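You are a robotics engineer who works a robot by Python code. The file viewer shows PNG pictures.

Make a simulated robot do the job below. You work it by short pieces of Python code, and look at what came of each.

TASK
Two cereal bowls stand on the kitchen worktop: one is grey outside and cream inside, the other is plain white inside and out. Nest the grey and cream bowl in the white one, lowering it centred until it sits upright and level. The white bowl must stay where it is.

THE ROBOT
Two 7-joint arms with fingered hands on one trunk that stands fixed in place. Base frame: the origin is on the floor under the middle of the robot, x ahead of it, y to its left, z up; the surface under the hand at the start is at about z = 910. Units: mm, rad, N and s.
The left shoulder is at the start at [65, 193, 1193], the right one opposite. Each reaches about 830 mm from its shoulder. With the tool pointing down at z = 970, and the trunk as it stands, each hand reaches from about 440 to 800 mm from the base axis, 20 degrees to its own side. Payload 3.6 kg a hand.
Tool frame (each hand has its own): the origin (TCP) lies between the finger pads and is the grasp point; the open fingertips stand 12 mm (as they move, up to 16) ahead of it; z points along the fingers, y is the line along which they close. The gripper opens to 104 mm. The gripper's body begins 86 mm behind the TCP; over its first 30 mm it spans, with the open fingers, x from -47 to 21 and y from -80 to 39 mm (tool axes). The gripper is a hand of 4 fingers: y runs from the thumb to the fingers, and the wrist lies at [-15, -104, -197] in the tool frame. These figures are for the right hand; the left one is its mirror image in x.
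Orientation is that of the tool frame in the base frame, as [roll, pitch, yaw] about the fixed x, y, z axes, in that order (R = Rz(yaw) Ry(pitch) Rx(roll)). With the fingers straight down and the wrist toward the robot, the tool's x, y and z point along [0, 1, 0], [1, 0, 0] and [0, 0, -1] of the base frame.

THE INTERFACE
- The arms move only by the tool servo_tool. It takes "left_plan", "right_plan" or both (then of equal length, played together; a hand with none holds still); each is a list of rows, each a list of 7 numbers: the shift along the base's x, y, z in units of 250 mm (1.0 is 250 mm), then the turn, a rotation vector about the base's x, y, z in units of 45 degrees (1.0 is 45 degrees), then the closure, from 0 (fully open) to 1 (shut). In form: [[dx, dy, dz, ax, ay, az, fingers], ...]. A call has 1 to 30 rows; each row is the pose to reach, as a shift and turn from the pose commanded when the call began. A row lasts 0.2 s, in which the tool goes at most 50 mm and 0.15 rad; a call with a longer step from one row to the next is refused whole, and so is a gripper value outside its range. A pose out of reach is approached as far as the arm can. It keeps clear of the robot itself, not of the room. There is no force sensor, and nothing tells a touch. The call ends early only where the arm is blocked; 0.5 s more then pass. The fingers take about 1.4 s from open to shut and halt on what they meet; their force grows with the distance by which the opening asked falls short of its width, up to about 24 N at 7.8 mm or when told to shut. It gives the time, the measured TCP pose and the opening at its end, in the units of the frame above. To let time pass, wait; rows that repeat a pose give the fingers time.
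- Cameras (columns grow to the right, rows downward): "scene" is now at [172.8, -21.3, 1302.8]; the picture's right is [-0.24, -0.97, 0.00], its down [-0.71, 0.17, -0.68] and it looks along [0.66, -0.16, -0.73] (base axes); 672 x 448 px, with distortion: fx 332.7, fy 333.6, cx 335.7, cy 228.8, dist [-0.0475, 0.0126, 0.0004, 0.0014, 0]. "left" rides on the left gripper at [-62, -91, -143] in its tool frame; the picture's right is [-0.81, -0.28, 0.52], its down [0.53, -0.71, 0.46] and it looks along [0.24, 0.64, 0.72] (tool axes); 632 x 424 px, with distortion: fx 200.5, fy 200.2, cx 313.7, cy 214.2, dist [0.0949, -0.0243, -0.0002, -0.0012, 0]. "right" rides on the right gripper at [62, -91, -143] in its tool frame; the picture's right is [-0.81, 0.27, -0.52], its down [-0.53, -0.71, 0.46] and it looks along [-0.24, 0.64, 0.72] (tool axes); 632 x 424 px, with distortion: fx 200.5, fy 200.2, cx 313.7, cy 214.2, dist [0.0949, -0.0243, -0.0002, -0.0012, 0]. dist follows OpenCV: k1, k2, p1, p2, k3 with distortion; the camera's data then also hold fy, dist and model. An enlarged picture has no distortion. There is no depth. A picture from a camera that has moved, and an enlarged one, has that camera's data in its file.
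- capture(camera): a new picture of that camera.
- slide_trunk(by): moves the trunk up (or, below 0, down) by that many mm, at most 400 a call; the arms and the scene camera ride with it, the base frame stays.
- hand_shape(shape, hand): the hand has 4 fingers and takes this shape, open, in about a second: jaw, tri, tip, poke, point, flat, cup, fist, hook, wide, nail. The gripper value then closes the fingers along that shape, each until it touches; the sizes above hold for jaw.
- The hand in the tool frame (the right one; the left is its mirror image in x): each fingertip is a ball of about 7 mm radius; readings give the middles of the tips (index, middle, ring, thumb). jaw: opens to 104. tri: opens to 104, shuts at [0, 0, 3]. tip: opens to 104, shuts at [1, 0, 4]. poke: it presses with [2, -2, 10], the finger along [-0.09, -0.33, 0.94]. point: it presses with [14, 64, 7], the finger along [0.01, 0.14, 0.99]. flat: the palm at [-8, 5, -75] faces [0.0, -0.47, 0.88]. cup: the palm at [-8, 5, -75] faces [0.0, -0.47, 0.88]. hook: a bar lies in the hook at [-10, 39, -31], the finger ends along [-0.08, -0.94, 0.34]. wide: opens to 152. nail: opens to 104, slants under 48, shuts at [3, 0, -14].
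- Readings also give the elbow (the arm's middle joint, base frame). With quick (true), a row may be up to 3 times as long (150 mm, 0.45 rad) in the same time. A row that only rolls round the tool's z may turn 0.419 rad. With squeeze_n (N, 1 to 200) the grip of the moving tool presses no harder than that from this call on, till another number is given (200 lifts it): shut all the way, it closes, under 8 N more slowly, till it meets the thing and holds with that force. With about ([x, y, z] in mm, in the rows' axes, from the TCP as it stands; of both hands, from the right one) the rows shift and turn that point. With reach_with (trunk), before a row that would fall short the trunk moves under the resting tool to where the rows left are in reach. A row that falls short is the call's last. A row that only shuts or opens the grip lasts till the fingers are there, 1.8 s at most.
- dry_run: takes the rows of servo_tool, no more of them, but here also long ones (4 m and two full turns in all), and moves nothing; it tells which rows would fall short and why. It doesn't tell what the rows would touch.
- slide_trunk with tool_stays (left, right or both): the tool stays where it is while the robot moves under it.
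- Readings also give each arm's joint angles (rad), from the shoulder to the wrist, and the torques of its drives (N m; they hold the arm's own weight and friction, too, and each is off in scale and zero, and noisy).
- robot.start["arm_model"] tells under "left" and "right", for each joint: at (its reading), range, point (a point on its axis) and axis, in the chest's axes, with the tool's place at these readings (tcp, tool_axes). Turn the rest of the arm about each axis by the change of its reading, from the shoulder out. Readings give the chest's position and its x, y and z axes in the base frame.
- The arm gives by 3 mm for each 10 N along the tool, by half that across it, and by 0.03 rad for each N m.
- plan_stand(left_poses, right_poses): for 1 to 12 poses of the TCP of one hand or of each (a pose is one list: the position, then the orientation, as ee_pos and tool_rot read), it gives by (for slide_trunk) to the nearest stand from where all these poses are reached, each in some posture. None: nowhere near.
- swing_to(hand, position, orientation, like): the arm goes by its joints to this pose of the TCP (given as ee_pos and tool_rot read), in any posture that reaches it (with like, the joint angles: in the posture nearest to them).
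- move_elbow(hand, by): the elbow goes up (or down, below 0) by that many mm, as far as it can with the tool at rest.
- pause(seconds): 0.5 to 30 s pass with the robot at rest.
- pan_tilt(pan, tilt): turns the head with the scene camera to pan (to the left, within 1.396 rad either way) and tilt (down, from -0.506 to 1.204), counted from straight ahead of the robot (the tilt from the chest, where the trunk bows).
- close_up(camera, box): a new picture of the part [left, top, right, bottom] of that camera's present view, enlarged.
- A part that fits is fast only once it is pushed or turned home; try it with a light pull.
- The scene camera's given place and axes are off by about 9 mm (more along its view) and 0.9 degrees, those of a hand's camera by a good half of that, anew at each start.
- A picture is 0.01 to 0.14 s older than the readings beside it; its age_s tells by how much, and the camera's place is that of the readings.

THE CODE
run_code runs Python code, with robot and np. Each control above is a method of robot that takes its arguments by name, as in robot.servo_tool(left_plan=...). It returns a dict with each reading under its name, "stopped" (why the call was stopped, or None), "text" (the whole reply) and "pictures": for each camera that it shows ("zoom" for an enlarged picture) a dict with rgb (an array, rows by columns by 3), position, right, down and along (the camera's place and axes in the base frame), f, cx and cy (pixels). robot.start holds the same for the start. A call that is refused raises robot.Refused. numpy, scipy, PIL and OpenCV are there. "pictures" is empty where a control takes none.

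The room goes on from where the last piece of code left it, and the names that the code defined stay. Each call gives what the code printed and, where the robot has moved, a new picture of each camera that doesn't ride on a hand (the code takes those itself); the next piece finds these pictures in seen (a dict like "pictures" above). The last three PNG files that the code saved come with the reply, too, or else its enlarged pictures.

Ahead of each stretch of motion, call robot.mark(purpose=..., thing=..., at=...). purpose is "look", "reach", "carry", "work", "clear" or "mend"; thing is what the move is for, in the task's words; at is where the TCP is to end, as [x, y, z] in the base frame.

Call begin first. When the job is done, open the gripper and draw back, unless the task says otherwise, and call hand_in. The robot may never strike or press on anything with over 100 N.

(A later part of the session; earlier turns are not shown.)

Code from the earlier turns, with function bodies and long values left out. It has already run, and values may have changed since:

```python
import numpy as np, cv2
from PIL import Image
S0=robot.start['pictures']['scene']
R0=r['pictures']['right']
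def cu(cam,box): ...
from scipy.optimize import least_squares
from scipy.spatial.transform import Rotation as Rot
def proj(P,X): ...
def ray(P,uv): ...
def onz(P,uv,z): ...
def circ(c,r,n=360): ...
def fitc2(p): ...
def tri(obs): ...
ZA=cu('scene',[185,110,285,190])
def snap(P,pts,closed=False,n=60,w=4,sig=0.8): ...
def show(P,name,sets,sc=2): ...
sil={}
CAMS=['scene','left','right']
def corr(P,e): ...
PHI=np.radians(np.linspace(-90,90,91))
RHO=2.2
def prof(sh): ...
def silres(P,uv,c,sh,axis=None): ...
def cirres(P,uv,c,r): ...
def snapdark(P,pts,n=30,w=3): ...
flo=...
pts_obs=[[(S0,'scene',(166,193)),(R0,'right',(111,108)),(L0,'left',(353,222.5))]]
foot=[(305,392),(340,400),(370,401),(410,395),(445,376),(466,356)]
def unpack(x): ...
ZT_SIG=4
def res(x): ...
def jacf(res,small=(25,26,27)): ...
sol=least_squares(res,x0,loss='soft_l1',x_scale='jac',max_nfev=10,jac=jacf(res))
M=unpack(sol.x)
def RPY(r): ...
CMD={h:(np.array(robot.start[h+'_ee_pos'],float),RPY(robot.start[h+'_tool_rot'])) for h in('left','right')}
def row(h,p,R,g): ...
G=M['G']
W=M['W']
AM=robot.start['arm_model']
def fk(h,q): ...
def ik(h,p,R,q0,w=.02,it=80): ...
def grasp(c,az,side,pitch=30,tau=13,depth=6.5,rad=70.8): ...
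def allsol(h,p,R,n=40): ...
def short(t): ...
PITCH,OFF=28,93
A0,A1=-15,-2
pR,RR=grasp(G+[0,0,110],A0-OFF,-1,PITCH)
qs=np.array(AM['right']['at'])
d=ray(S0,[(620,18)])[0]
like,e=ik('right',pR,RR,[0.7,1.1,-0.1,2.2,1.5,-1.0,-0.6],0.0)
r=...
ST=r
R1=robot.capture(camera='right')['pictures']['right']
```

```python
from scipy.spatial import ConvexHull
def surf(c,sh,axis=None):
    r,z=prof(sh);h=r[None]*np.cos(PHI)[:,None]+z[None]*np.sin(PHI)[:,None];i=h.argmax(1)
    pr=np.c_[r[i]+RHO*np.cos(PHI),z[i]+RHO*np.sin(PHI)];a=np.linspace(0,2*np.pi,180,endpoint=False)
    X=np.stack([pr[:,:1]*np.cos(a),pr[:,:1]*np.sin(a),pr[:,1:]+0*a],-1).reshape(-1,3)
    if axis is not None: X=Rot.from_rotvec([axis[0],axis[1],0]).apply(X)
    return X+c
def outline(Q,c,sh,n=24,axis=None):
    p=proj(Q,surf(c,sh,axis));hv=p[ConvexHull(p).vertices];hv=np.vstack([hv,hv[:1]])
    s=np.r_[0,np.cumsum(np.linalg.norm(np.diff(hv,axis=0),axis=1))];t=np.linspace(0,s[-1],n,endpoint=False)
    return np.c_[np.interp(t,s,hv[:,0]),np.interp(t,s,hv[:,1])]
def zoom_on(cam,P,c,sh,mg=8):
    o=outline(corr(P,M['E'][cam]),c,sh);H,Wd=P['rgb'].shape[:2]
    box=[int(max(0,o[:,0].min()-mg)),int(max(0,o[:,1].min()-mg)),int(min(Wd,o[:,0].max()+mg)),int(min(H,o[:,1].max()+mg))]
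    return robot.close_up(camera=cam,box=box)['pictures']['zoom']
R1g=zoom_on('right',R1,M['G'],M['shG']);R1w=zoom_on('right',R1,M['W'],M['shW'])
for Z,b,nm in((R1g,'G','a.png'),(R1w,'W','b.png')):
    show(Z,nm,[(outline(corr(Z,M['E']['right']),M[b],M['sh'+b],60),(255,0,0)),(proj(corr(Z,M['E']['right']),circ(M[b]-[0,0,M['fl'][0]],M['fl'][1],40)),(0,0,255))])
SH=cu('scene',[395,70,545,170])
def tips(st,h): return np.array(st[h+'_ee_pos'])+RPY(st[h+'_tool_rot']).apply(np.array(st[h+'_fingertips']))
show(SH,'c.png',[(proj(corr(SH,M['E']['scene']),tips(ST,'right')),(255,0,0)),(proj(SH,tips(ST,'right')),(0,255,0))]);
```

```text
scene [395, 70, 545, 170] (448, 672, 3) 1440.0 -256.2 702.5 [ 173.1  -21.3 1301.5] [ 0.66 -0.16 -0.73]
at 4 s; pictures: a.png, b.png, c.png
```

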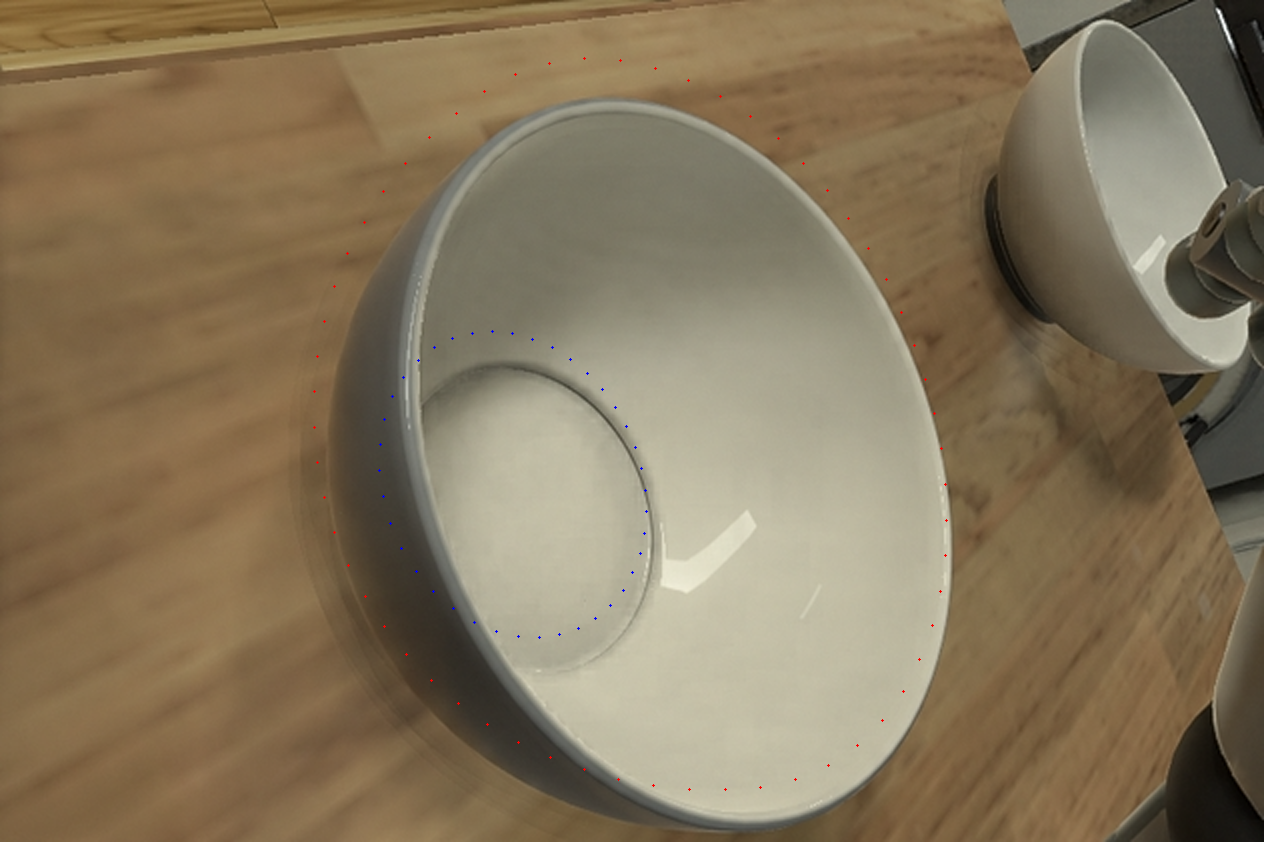

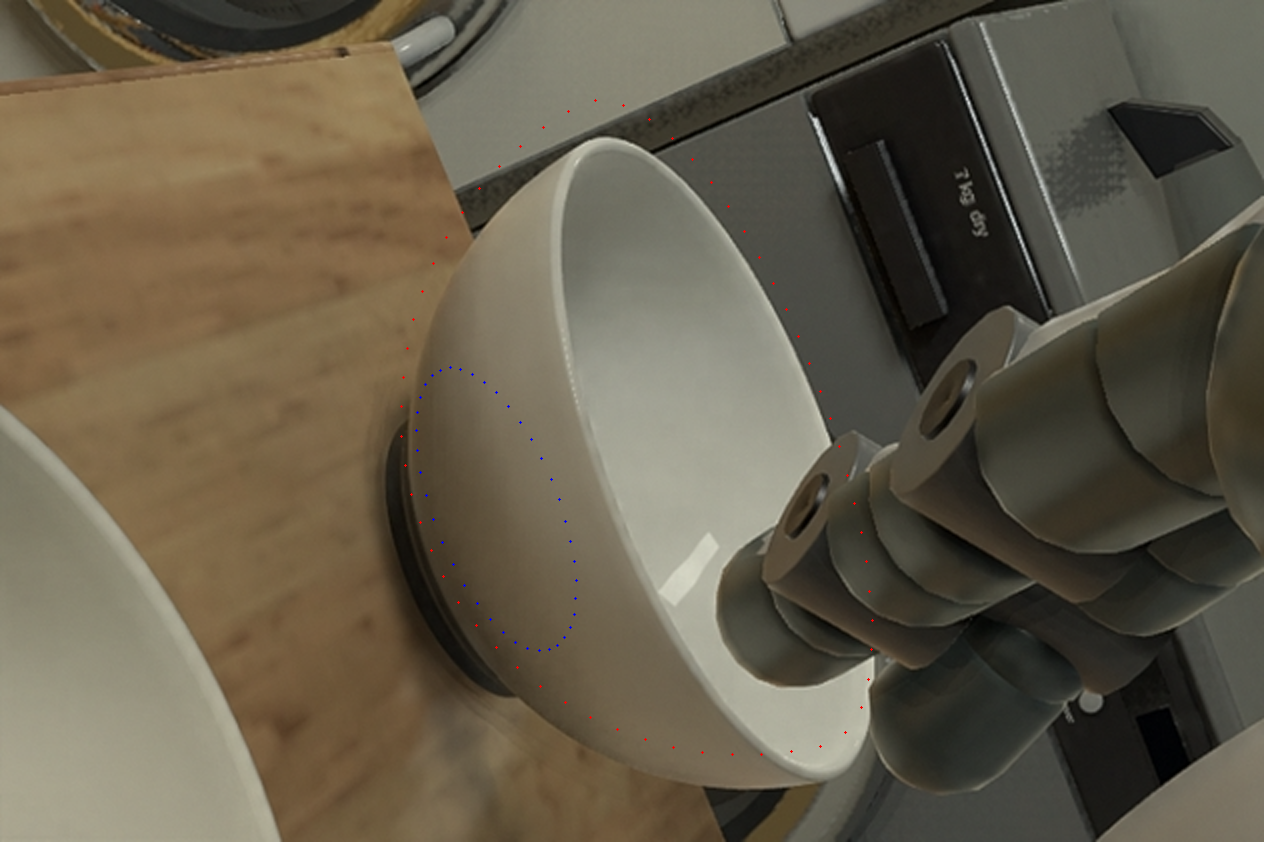

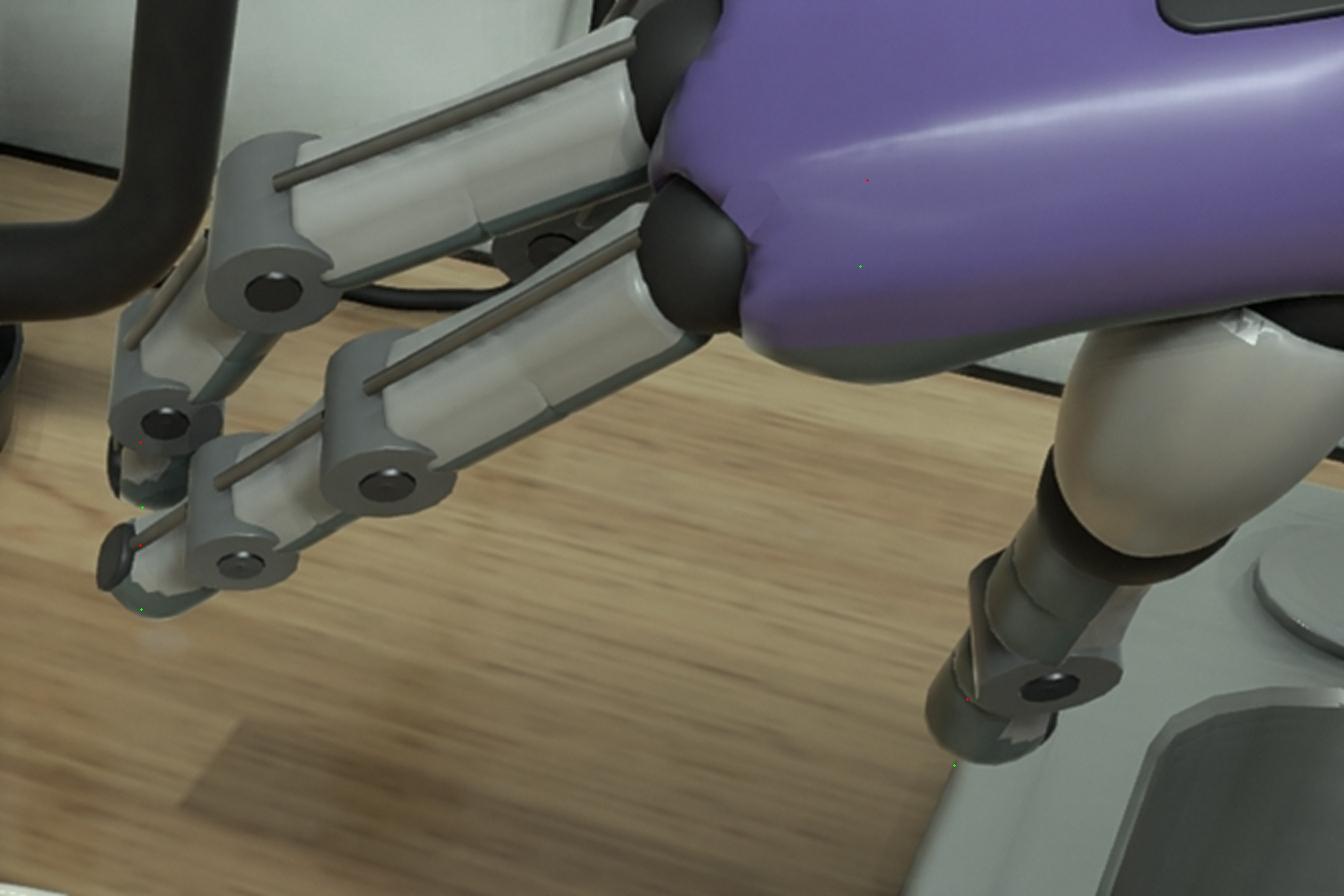

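```python
h2=lambda L:[((u+.5)/2-.5,(v+.5)/2-.5) for u,v in L]
sil['R1g']=(R1g,'right','G',snap(R1g,h2([(610,97),(720,124),(820,205),(900,330),(945,470),(950,590),(920,715),(850,795),(740,831),(620,822),(500,770),(400,665),(345,545),(330,430),(360,300),(430,195),(510,127)]),True,90,4))
sil['R1w']=(R1w,'right','W',np.vstack([snap(R1w,h2([(410,410),(425,330),(470,245),(530,185),(575,148),(610,137),(670,168),(740,255),(795,350),(828,430)]),False,40,3),snap(R1w,h2([(868,720),(850,762),(800,786),(720,786),(620,762),(530,705)]),False,25,3)]))
flo['R1g']=(R1g,'right','G',snapdark(R1g,h2([(428,400),(500,365),(570,385),(625,445),(652,530),(635,615),(590,660)])))
feet=[(ZA,'scene',foot),(R1w,'right',h2([(392,440),(386,480),(396,545),(425,620),(462,672),(495,694)]))]
pts_obs[0].append((R1w,'right',h2([(391,42)])[0]))
tp=tips(ST,'right');print(R1w['f'],np.linalg.norm(tp-R1w['position'],axis=1))
tipobs=[(SH,'scene',h2([(152,567)])[0],tp[0]),(SH,'scene',h2([(158,459)])[0],tp[1]),(SH,'scene',h2([(980,712)])[0],tp[3]),
        (R1w,'right',h2([(792,611)])[0],tp[0]),(R1w,'right',h2([(945,717)])[0],tp[1])]
# each picture pose also gets a small error of its own (reading noise)
POSES=[]
def pid(P):
    k=tuple(np.round(np.r_[P['position'],P['along']*100],0))
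    if k not in POSES: POSES.append(k)
    return POSES.index(k)
def cc(P,cam,m): return corr(P,m['E'][cam]+m['D'][pid(P)])
def unpack(x):
    return dict(E={c:x[6*i:6*i+6] for i,c in enumerate(CAMS)},G=x[18:21],W=x[21:24],shG=x[24:28],shW=np.r_[x[28],x[25:28]],fl=x[29:31],zt=x[31],rf=x[32],corner=x[33:35],D=x[35:].reshape(-1,6))
def res(x,parts=False):
    m=unpack(x);r=[]
    for P,cam,b,uv in sil.values():
        Q=cc(P,cam,m); r.append(silres(Q,uv[::2],m[b],m['sh'+b])/np.linalg.norm(Q['position']-m[b])/0.002)
    for P,cam,b,uv in flo.values():
        Q=cc(P,cam,m); r.append(cirres(Q,uv[::2],m[b]-[0,0,m['fl'][0]],m['fl'][1])/np.linalg.norm(Q['position']-m[b])/0.003)
    for P,cam,uv in feet: r.append(cirres(cc(P,cam,m),uv,np.r_[m['W'][:2],m['zt']],m['rf'])/2.0)
    for P,c,uv in pts_obs[0]: r.append((proj(cc(P,c,m),np.r_[m['corner'],m['zt']])[0]-uv)/(P['f']/200))
    for P,c,uv,X in tipobs:
        Q=cc(P,c,m);r.append((proj(Q,X)[0]-uv)/P['f']*((X-Q['position'])@Q['along'])/1.5)
    for cam in CAMS:
        s=(5.5,9) if cam=='scene' else (3,5)
        r.append(m['E'][cam]/np.r_[[s[0]]*3,[s[1]]*3])
    r.append((m['D']/np.r_[[.7]*3,[1.5]*3]).ravel())
    r.append([(m['G'][2]-m['W'][2])/0.7,(m['zt']-910)/ZT_SIG,(m['shG'][0]-m['shW'][0])/.5])
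    return r if parts else np.concatenate(r)
def refit(x,n=12):
    for v in list(sil.values())+list(flo.values())+tipobs+pts_obs[0]: pid(v[0])
    x=np.r_[x,np.zeros(35+6*len(POSES)-len(x))]
    s=least_squares(res,x,x_scale='jac',max_nfev=n,jac=jacf(res));m=unpack(s.x)
    for k,v in m.items(): print(k,v)
    print('sd',np.sqrt(np.diag(np.linalg.inv(s.jac.T@s.jac)))[18:25]);print([round(float(np.sqrt(np.mean(np.square(p)))),2) for p in res(s.x,True)])
    return s,m
sol,M=refit(sol.x)
```

```text
1267.0 [217.46 224.24 150.82 162.39]
E {'scene': array([ 0.53,  5.9 ,  6.27,  6.29, -5.62,  8.34]), 'left': array([-3.14, -1.09,  6.23, -4.57, -3.8 , -2.44]), 'right': array([ 1.25, -2.34, -2.97, -4.74, -3.63, -5.95])}
G [ 500.8  -177.84  980.05]
W [721.57  32.4  980.31]
shG [74.28  0.09  0.69  0.83]
shW [74.56  0.09  0.69  0.83]
fl [59.3  34.08]
zt 911.8527559045676
rf 34.55322779453741
corner [689.41 168.9 ]
D [[-0.1   0.03  0.14  0.28 -0.38  0.11]
 [ 0.35  0.3  -0.03 -0.15  0.12 -0.67]
 [-0.17 -0.06  0.34 -0.41 -0.34 -0.22]
 [-0.29 -0.43 -0.14 -0.28 -0.45  0.13]
 [ 0.11  0.07 -0.04 -0.11  0.22  0.12]]
sd [0.98 0.85 1.22 1.82 1.67 1.36 0.36]
[0.29, 0.33, 0.26, 0.21, 0.1, 0.12, 0.45, 0.14, 0.15, 0.29, 0.31, 0.1, 0.17, 0.16, 0.26, 0.29, 0.13, 0.22, 0.2, 0.65, 0.4, 0.28, 0.24, 0.34, 0.13, 0.55, 0.84, 1.09, 0.88, 0.26, 0.47]
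at 4 s; pictures: none, as the robot has not moved
```

```python
from scipy.spatial.transform import Slerp
CMD['right']=(pR,RR)
SIDE={'left':1,'right':-1}
def gp(h,c,a): return grasp(c,a+SIDE[h]*OFF,SIDE[h],PITCH,tau=11,depth=7,rad=71.3)
def ease(n,k=.3):
    t=(np.arange(n)+.5)/n;v=np.minimum(1,np.minimum(t,1-t)/k);v=np.sin(v*np.pi/2);return np.cumsum(v)/v.sum()
def rows(h,path): return [[float(v) for v in row(h,p,R,g)] for p,R,g in path]
def steps(h,path):
    ps=[CMD[h][:2]]+[x[:2] for x in path]
    return max(np.linalg.norm(a[0]-b[0]) for a,b in zip(ps,ps[1:])),max((a[1]*b[1].inv()).magnitude() for a,b in zip(ps,ps[1:]))
def go(paths,**kw):
    global ST
    r=robot.servo_tool(**{h+'_plan':rows(h,p) for h,p in paths.items()},**kw);ST=r
    for h,p in paths.items(): CMD[h]=p[-1][:2]
    print('stopped',r['stopped'],'clock',r['clock'])
    for h in('left','right'):
        print(h,r[h+'_ee_pos'],'err',np.array(r[h+'_ee_pos'])-CMD[h][0],np.degrees((RPY(r[h+'_tool_rot'])*CMD[h][1].inv()).as_rotvec()),'w',r[h+'_gripper_width'],r[h+'_fingertips'],'\n   q',r[h+'_joint angles'],'tq',r[h+'_joint torques'])
    print('chest',r['chest position'])
    return r
def bez(p0,p1,p2,s): return (1-s)**2*p0+2*s*(1-s)*p1+s*s*p2
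G=M['G'];W=M['W'];N=18;GO=0.62
paths={}
for h in SIDE:
    p0,Ra=CMD[h];p2,Rb=gp(h,G+[0,0,42],A0);sl=Slerp([0,1],Rot.concatenate([Ra,Rb]))
    p1=p2+[0,0,90] if h=='left' else (p0+p2)/2
    if h=='left': p1=p1+[-10,40,0]
    paths[h]=[(bez(p0,p1,p2,s),sl(min(s,1)),GO*min(1,(i+1)/10)) for i,s in enumerate(ease(N,.25))]
    print(h,steps(h,paths[h]))
wp=[(G+[0,0,42],A0),(G,A0),(G+[0,0,95],A0),(W+[0,0,95],A1),(W+[0,0,14],A1),(W+[-30,0,110],A1)]
d=robot.dry_run(**{h+'_plan':rows(h,paths[h]+[(*gp(h,c,a),GO) for c,a in wp[1:]]) for h in SIDE});print(d['text'])
```

```text
left (np.float64(33.154872742399824), 0.12128268824700235)
right (np.float64(4.799856735733932), 0.0023651418036315965)
every row is in reach
left fingertips at the last pose, as now bent (base frame): [[687.0, 47.0, 1088.0], [703.0, 47.0, 1095.0], [688.0, 124.0, 1141.0], [692.0, 164.0, 1070.0]]
right fingertips at the last pose, as now bent (base frame): [[685.0, 20.0, 1088.0], [700.0, 18.0, 1095.0], [680.0, -57.0, 1141.0], [681.0, -97.0, 1070.0]]
at 4 s; pictures: scene
```

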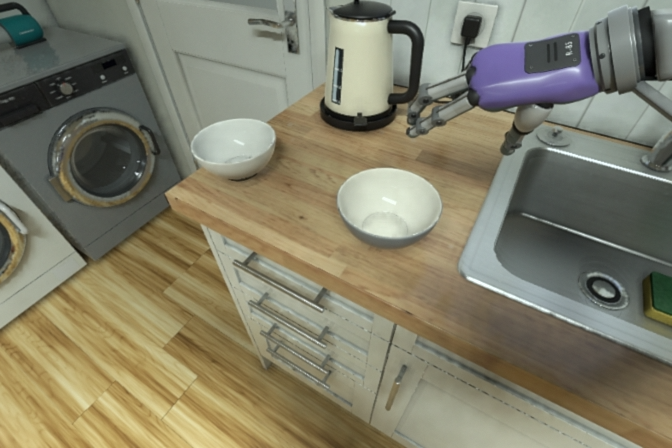

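```python
robot.mark(purpose='reach',thing='grey and cream bowl',at=[float(v) for v in gp('left',G,A0)[0]])
r=go(paths)
R2=robot.capture(camera='right')['pictures']['right'];L2=robot.capture(camera='left')['pictures']['left']
R2g=zoom_on('right',R2,M['G'],M['shG']);L2g=zoom_on('left',L2,M['G'],M['shG']);L2w=zoom_on('left',L2,M['W'],M['shW'])
for Z,cam,b,nm in((R2g,'right','G','a.png'),(L2g,'left','G','b.png')):
    Q=corr(Z,M['E'][cam])
    show(Z,nm,[(outline(Q,M[b],M['sh'+b],60),(255,0,0)),(proj(Q,circ(M[b]-[0,0,M['fl'][0]],M['fl'][1],40)),(0,0,255)),(proj(Q,np.vstack([tips(ST,'left'),tips(ST,'right')])),(0,255,0))])
Image.fromarray(np.hstack([L2['rgb'],R2['rgb']])).save('c.png')
```

```text
stopped None clock 8.2
left [517.6, -107.2, 1015.5] err [1.98 0.9  0.45] [ 0.1  -0.07  0.07] w 38.2 [[-8.5, 27.2, 4.1], [8.8, 26.5, 3.7], [24.6, -7.2, -54.8], [0.1, -28.6, 3.0]] 
   q [1.897, 0.475, -1.475, 1.747, 1.517, -0.675, -0.661] tq [16.19, -0.21, 7.75, 0.57, -0.16, 0.63, -0.11]
right [479.0, -245.9, 1015.7] err [ 0.23 -0.25  0.65] [-0.12 -0.14 -0.11] w 38.0 [[7.9, 26.8, 4.4], [-9.0, 26.7, 4.6], [-25.3, -7.6, -55.9], [-0.2, -27.5, 2.8]] 
   q [0.656, 1.166, -0.04, 2.155, 1.504, -0.99, -0.812] tq [8.47, 7.27, 5.08, 1.76, 0.14, 1.22, 0.13]
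chest [46.5, 0.1, 1202.2]
at 8 s; pictures: scene, a.png, b.png, c.png
```

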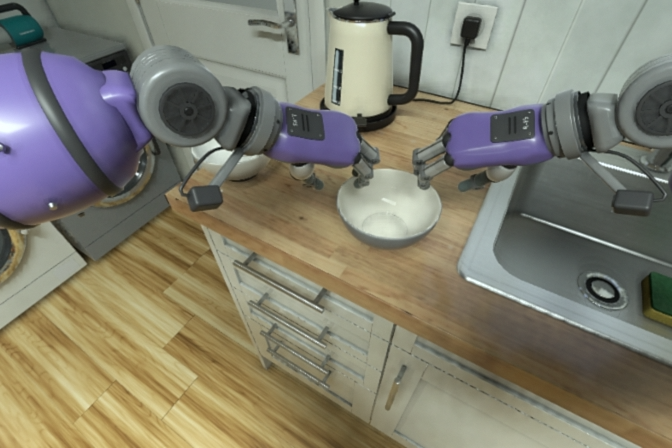

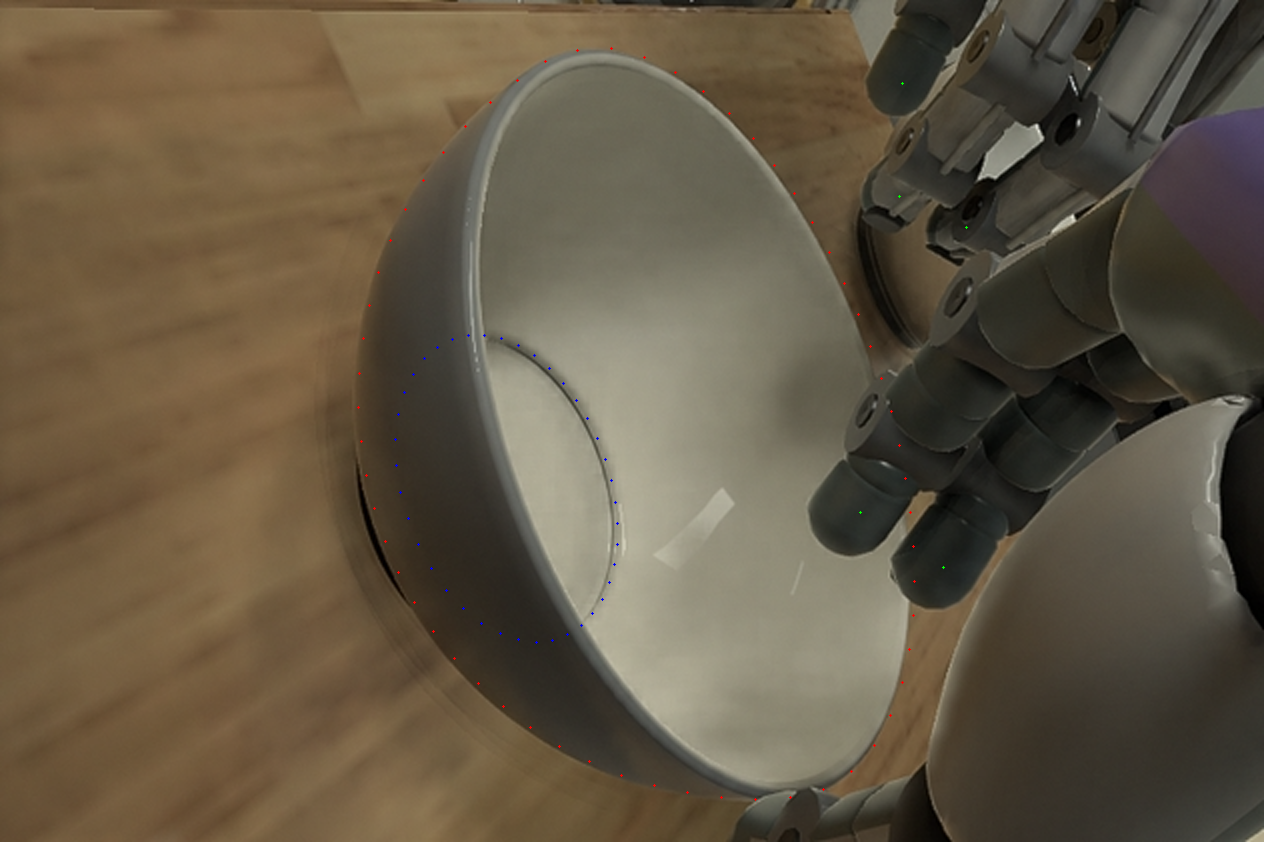

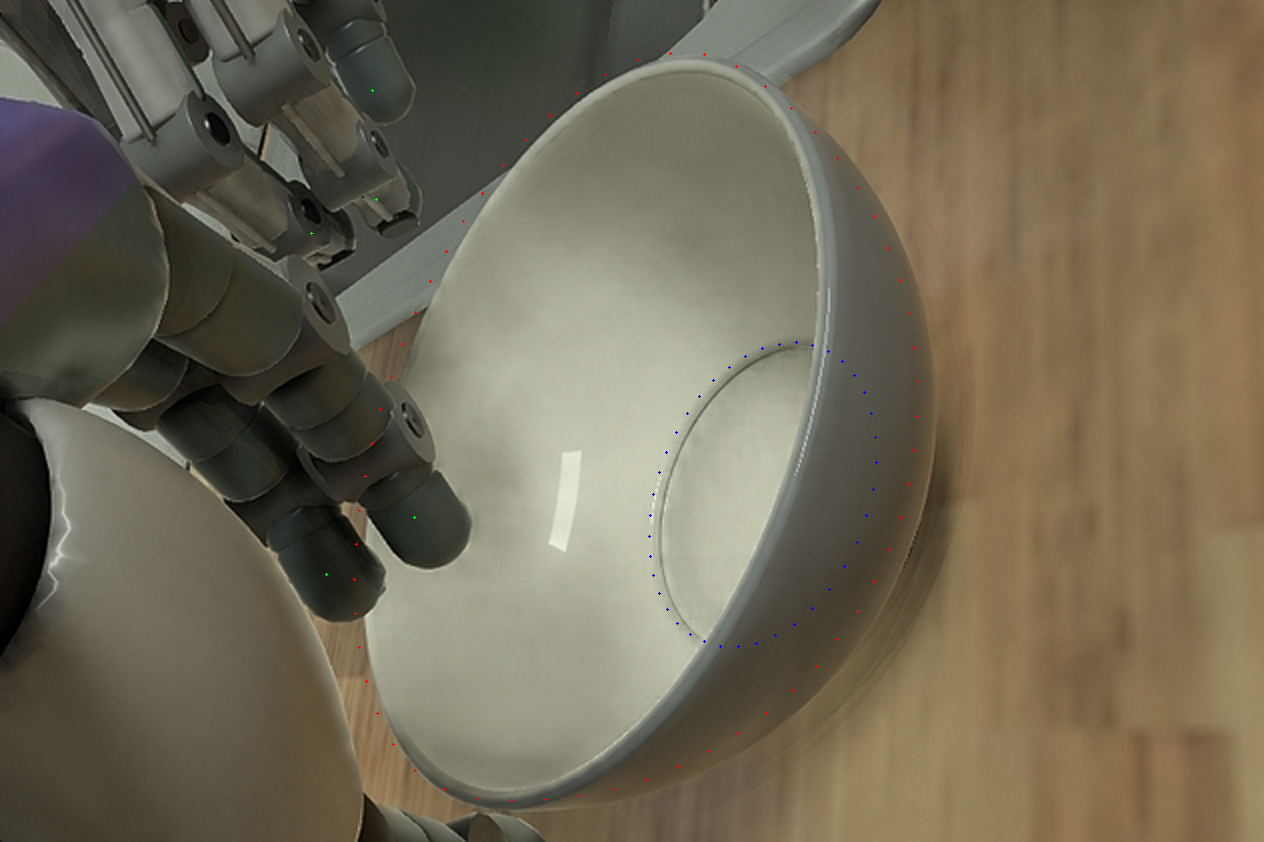

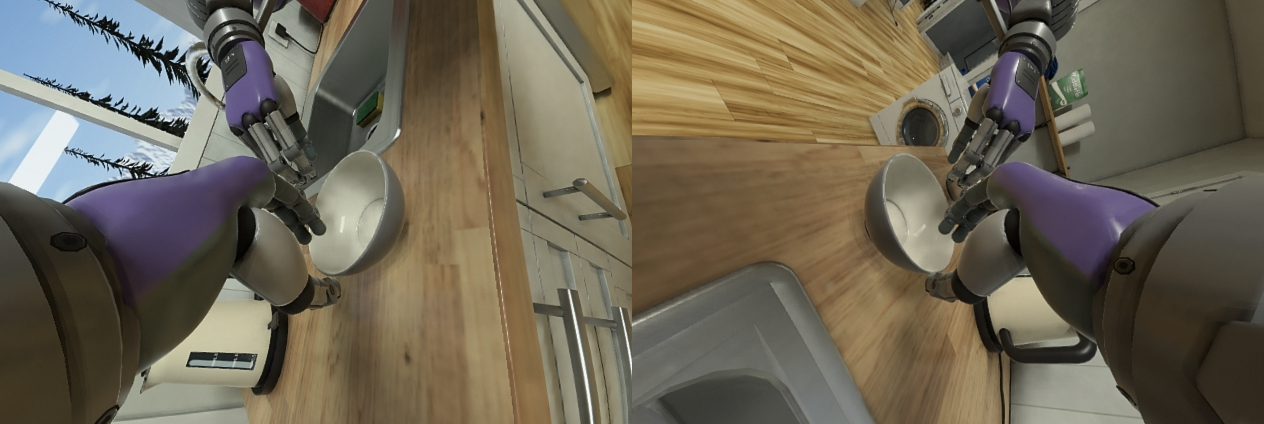

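```python
sil['R2g']=(R2g,'right','G',np.vstack([snap(R2g,h2([(730,798),(660,790),(560,752),(470,680),(415,607)]),False,25,3),snap(R2g,h2([(356,440),(358,340),(390,235),(450,140),(520,75),(600,50),(680,78),(760,155),(830,270),(868,370)]),False,60,3),snap(R2g,h2([(910,620),(898,695),(865,760),(830,786)]),False,15,3)]))
sil['L2g']=(L2g,'left','G',np.vstack([snap(L2g,h2([(410,360),(450,260),(520,160),(600,85),(685,56),(760,75),(830,135),(895,230),(932,350),(932,470),(895,585),(820,685),(720,765),(620,800),(550,809)]),False,80,3),snap(L2g,h2([(460,803),(415,770),(380,705),(366,630)]),False,15,3)]))
flo['R2g']=(R2g,'right','G',snapdark(R2g,h2([(490,339),(545,370),(590,430),(614,520),(608,585),(592,615)])))
flo['L2g']=(L2g,'left','G',snapdark(L2g,h2([(695,635),(668,595),(661,530),(680,445),(730,378),(800,347)])))
tl=tips(ST,'left');tr=tips(ST,'right')
tipobs+=[(R2g,'right',h2([(852,512)])[0],tr[0]),(R2g,'right',h2([(938,564)])[0],tr[1]),(R2g,'right',h2([(897,85)])[0],tl[3]),
         (L2g,'left',h2([(427,524)])[0],tl[0]),(L2g,'left',h2([(338,577)])[0],tl[1]),(L2g,'left',h2([(384,93)])[0],tr[3])]
sol,M=refit(sol.x,8)
ims=[]
for k in('R2g','L2g'):
    Z,cam,b,uv=sil[k];Q=cc(Z,cam,M);ims.append(show(Z,None,[(outline(Q,M[b],M['sh'+b],60),(255,0,0)),(uv,(0,255,255)),(proj(Q,np.vstack([tl,tr])),(0,255,0))]))
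Image.fromarray(np.vstack(ims)).save('a.png')
```

```text
E {'scene': array([-0.16,  5.82,  5.59,  6.01, -5.07,  9.37]), 'left': array([-5.62, -1.92,  7.16, -5.03, -1.23, -0.41]), 'right': array([ 1.17, -2.46, -3.46, -4.73, -2.08, -5.71])}
G [ 501.28 -177.68  979.55]
W [722.67  32.87 980.01]
shG [74.54  0.09  0.68  0.85]
shW [74.75  0.09  0.68  0.85]
fl [59.47 34.21]
zt 911.5225893912999
rf 34.71598956532856
corner [690.53 169.64]
D [[-0.15  0.01  0.13  0.3  -0.43  0.12]
 [ 0.26  0.18 -0.23 -0.03 -0.27 -0.53]
 [-0.14 -0.05  0.11 -0.25 -0.2  -0.27]
 [-0.4  -0.29  0.1  -0.77 -1.15  0.  ]
 [ 0.14  0.08 -0.04 -0.13  0.29  0.14]
 [ 0.21 -0.02 -0.06  0.37  1.23  0.01]
 [-0.16 -0.05  0.28 -0.21  0.09  0.23]]
sd [0.51 0.51 0.56 1.05 0.94 0.79 0.22]
[0.28, 0.32, 0.25, 0.21, 0.13, 0.11, 0.45, 0.16, 0.41, 0.51, 0.14, 0.31, 0.29, 0.1, 0.18, 0.15, 0.26, 0.18, 0.18, 0.29, 0.14, 0.25, 0.17, 0.66, 0.41, 0.32, 0.21, 0.28, 0.18, 0.58, 0.26, 0.29, 0.14, 0.15, 0.25, 0.63, 0.82, 1.34, 0.87, 0.29, 0.5]
at 8 s; pictures: a.png
```

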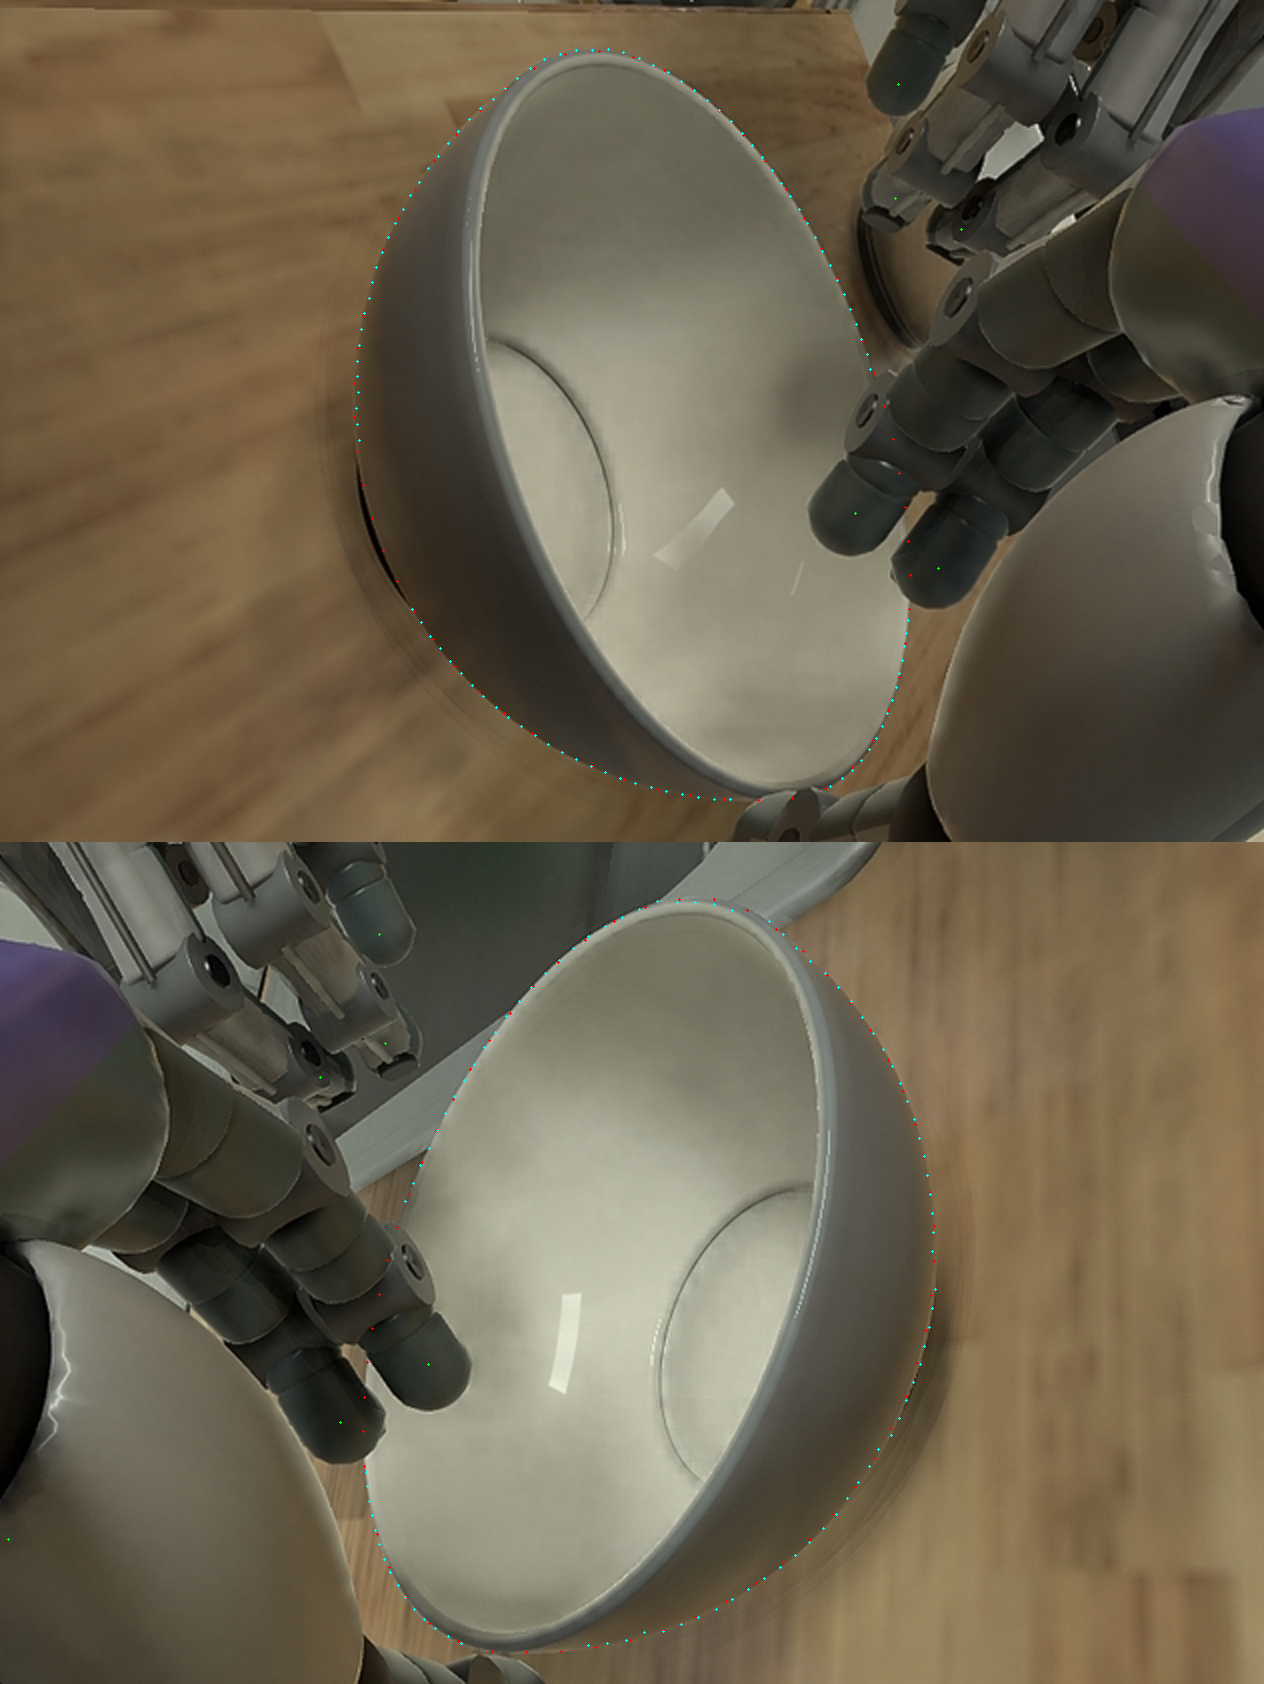

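```python
G=M['G'].copy();W=M['W'].copy()
for h in SIDE: CMD[h]=(np.array(ST[h+'_ee_pos']),CMD[h][1])   # take up the small offset between command and reading
def gp(h,c,a): return grasp(c,a+SIDE[h]*OFF,SIDE[h],PITCH,tau=11,depth=6.7,rad=71.6)
paths={}
for h in SIDE:
    p0,Ra=CMD[h];p2,Rb=gp(h,G,A0)
    paths[h]=[(p0+(p2-p0)*s,Rb,GO+0.12*s) for s in ease(5,.45)]+[(p2,Rb,0.80),(p2,Rb,1.0),(p2,Rb,1.0)]
robot.mark(purpose='reach',thing='grey and cream bowl',at=[float(v) for v in gp('right',G,A0)[0]])
r=go(paths,squeeze_n=18)
def look(c,axis=None,extra=None):
    out={};ims=[]
    for cam in('left','right','scene'):
        P=robot.capture(camera=cam)['pictures'][cam];Z=zoom_on(cam,P,c,M['shG'],14);out[cam]=Z;Q=corr(Z,M['E'][cam])
        sets=[(outline(Q,c,M['shG'],70,axis),(255,0,0)),(proj(Q,np.vstack([tips(ST,'left'),tips(ST,'right')])),(0,255,0))]
        if extra is not None: sets.append((outline(Q,extra,M['shW'],70),(0,0,255)))
        show(Z,cam+'.png',sets)
    return out
V3=look(G)
```

```text
stopped None clock 12.1
left [517.1, -106.9, 971.8] err [ 0.94  0.75 -1.05] [-0.   -0.06  0.08] w 0.1 [[-8.5, 6.5, 4.5], [8.0, 6.6, 4.1], [25.3, -6.0, -63.7], [-1.4, -6.6, 3.6]] 
   q [1.829, 0.469, -1.52, 1.73, 1.463, -0.607, -0.682] tq [15.57, 2.06, 7.3, 0.02, -0.32, 0.25, -0.19]
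right [478.7, -245.5, 972.5] err [-0.45  0.28 -0.35] [-0.03 -0.18 -0.11] w 0.8 [[9.9, 7.6, 3.3], [-8.5, 7.4, 3.5], [-25.2, -6.2, -63.0], [0.9, -5.7, 2.2]] 
   q [0.552, 1.124, -0.054, 2.135, 1.447, -0.915, -0.878] tq [7.44, 7.88, 5.15, 1.88, -0.24, 0.58, 0.05]
chest [46.4, 0.3, 1202.3]
at 12 s; pictures: scene, left.png, right.png, scene.png
```

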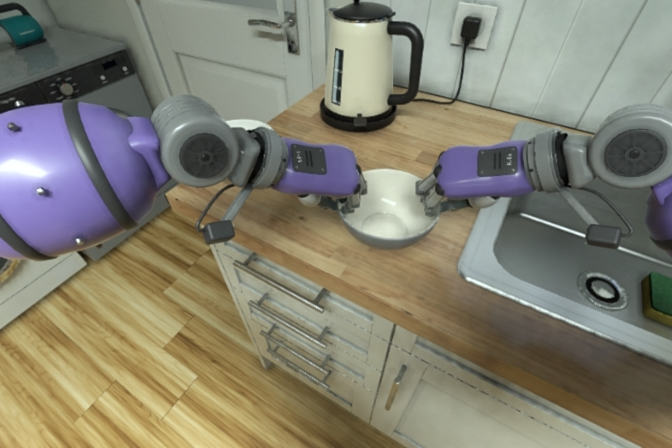

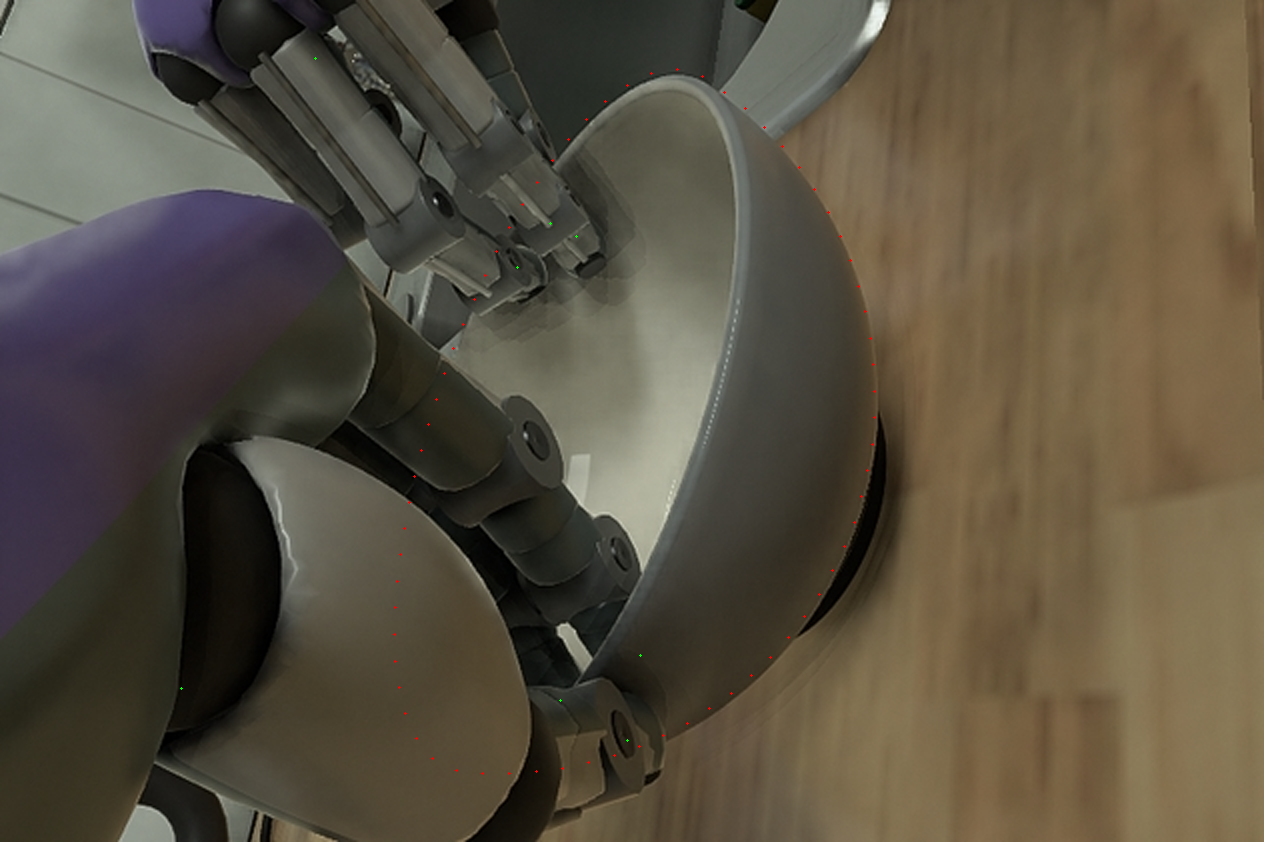

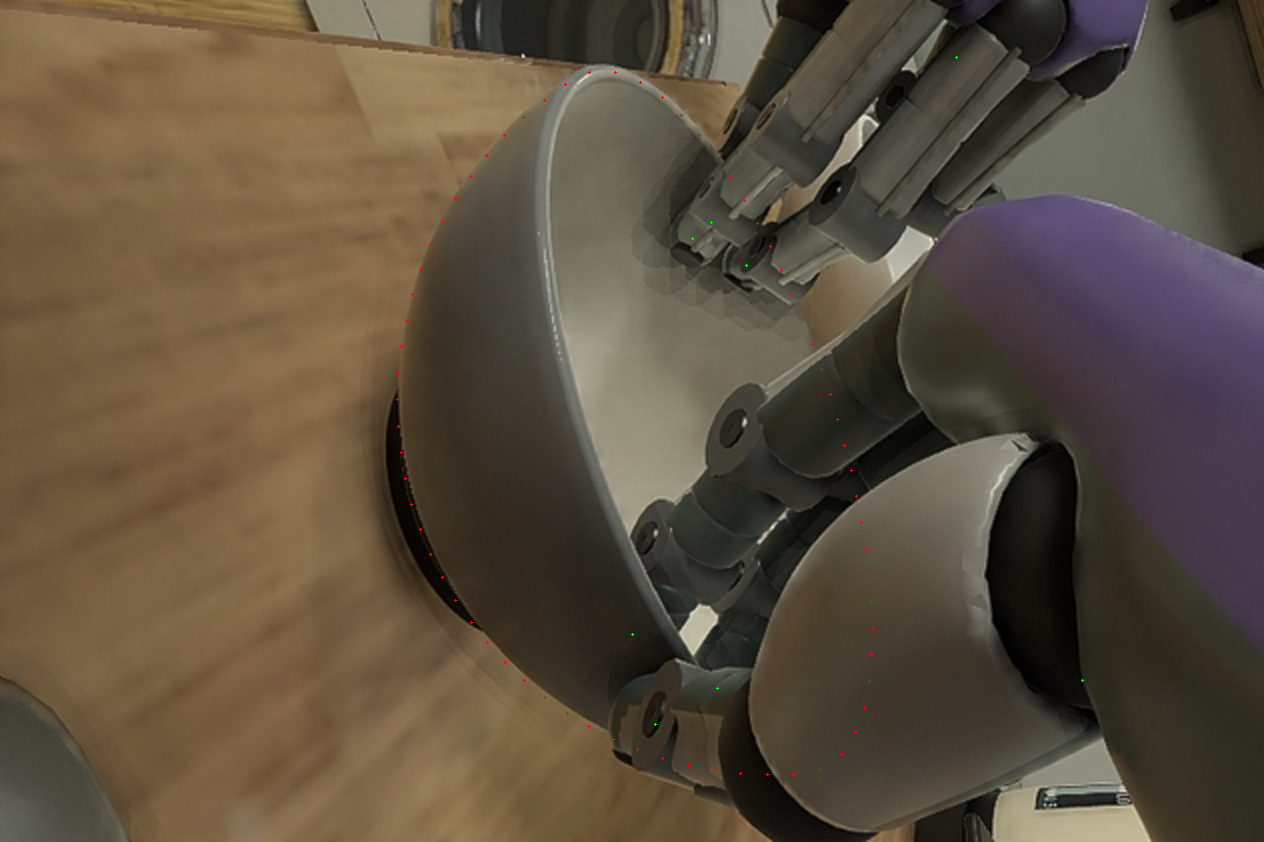

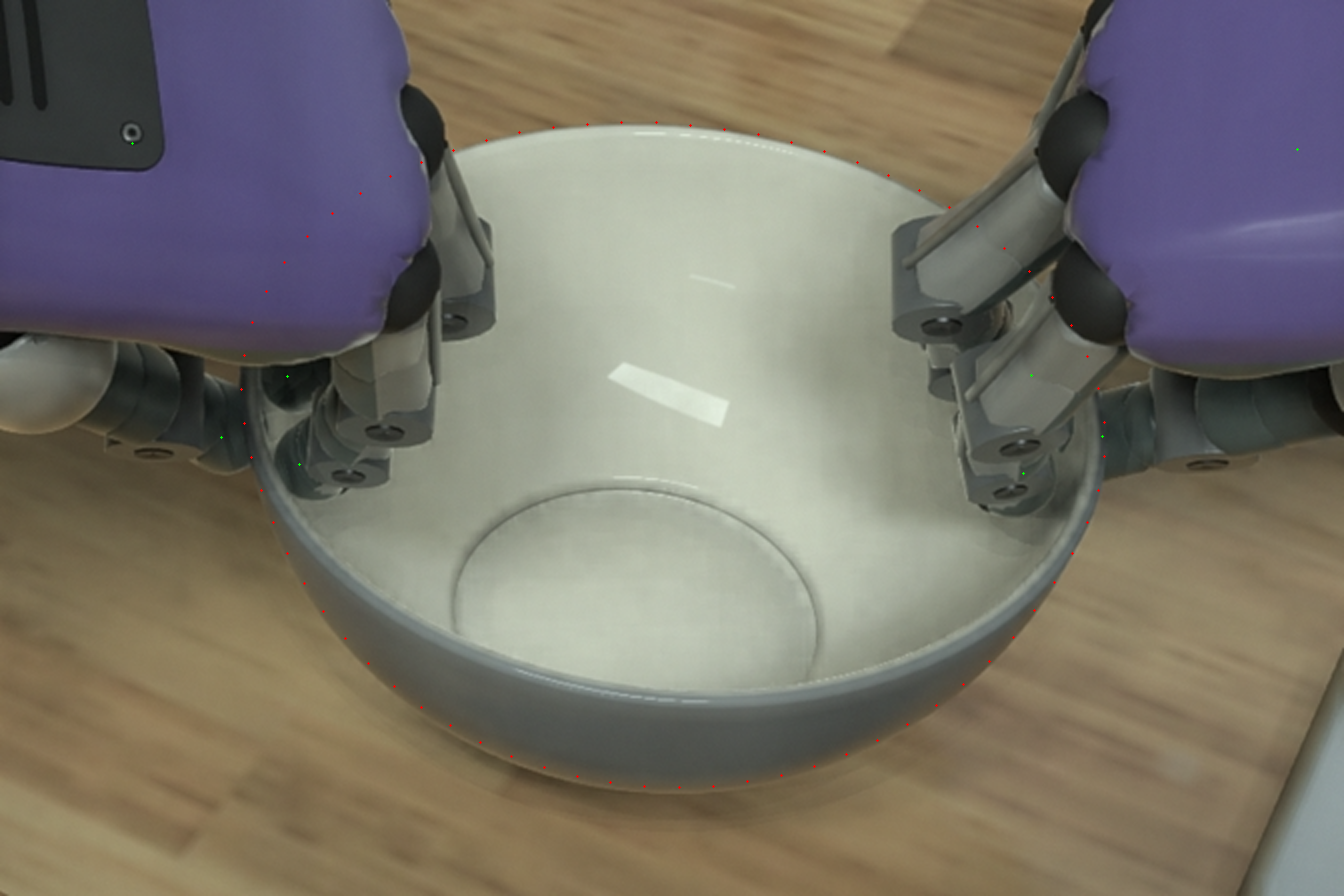

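```python
robot.mark(purpose='carry',thing='grey and cream bowl',at=[float(v) for v in gp('right',W+[0,0,17],A1)[0]])
paths={h:[(*gp(h,G+[0,0,40*s],A0),1.0) for s in ease(5,.45)] for h in SIDE}
r=go(paths)
V4=look(G+[0,0,40])
```

```text
stopped None clock 13.5
left [516.2, -107.5, 1012.0] err [ 0.04  0.15 -0.85] [-0.   -0.06  0.08] w 0.0 [[-8.5, 6.5, 4.5], [8.0, 6.6, 4.1], [26.7, -5.3, -66.1], [-1.4, -6.6, 3.6]] 
   q [1.89, 0.473, -1.473, 1.749, 1.506, -0.674, -0.656] tq [17.13, 1.74, 8.61, -0.33, -0.25, 0.55, -0.24]
right [479.6, -245.1, 1011.9] err [ 0.45  0.68 -0.95] [ 0.02 -0.07 -0.11] w 0.8 [[9.9, 7.6, 3.3], [-8.3, 7.6, 4.1], [-24.7, -5.4, -65.2], [0.9, -5.7, 2.2]] 
   q [0.653, 1.161, -0.049, 2.152, 1.497, -0.981, -0.815] tq [9.55, 8.14, 5.74, 1.4, -0.14, 0.95, -0.01]
chest [46.7, -0.0, 1202.3]
at 13 s; pictures: scene, left.png, right.png, scene.png
```

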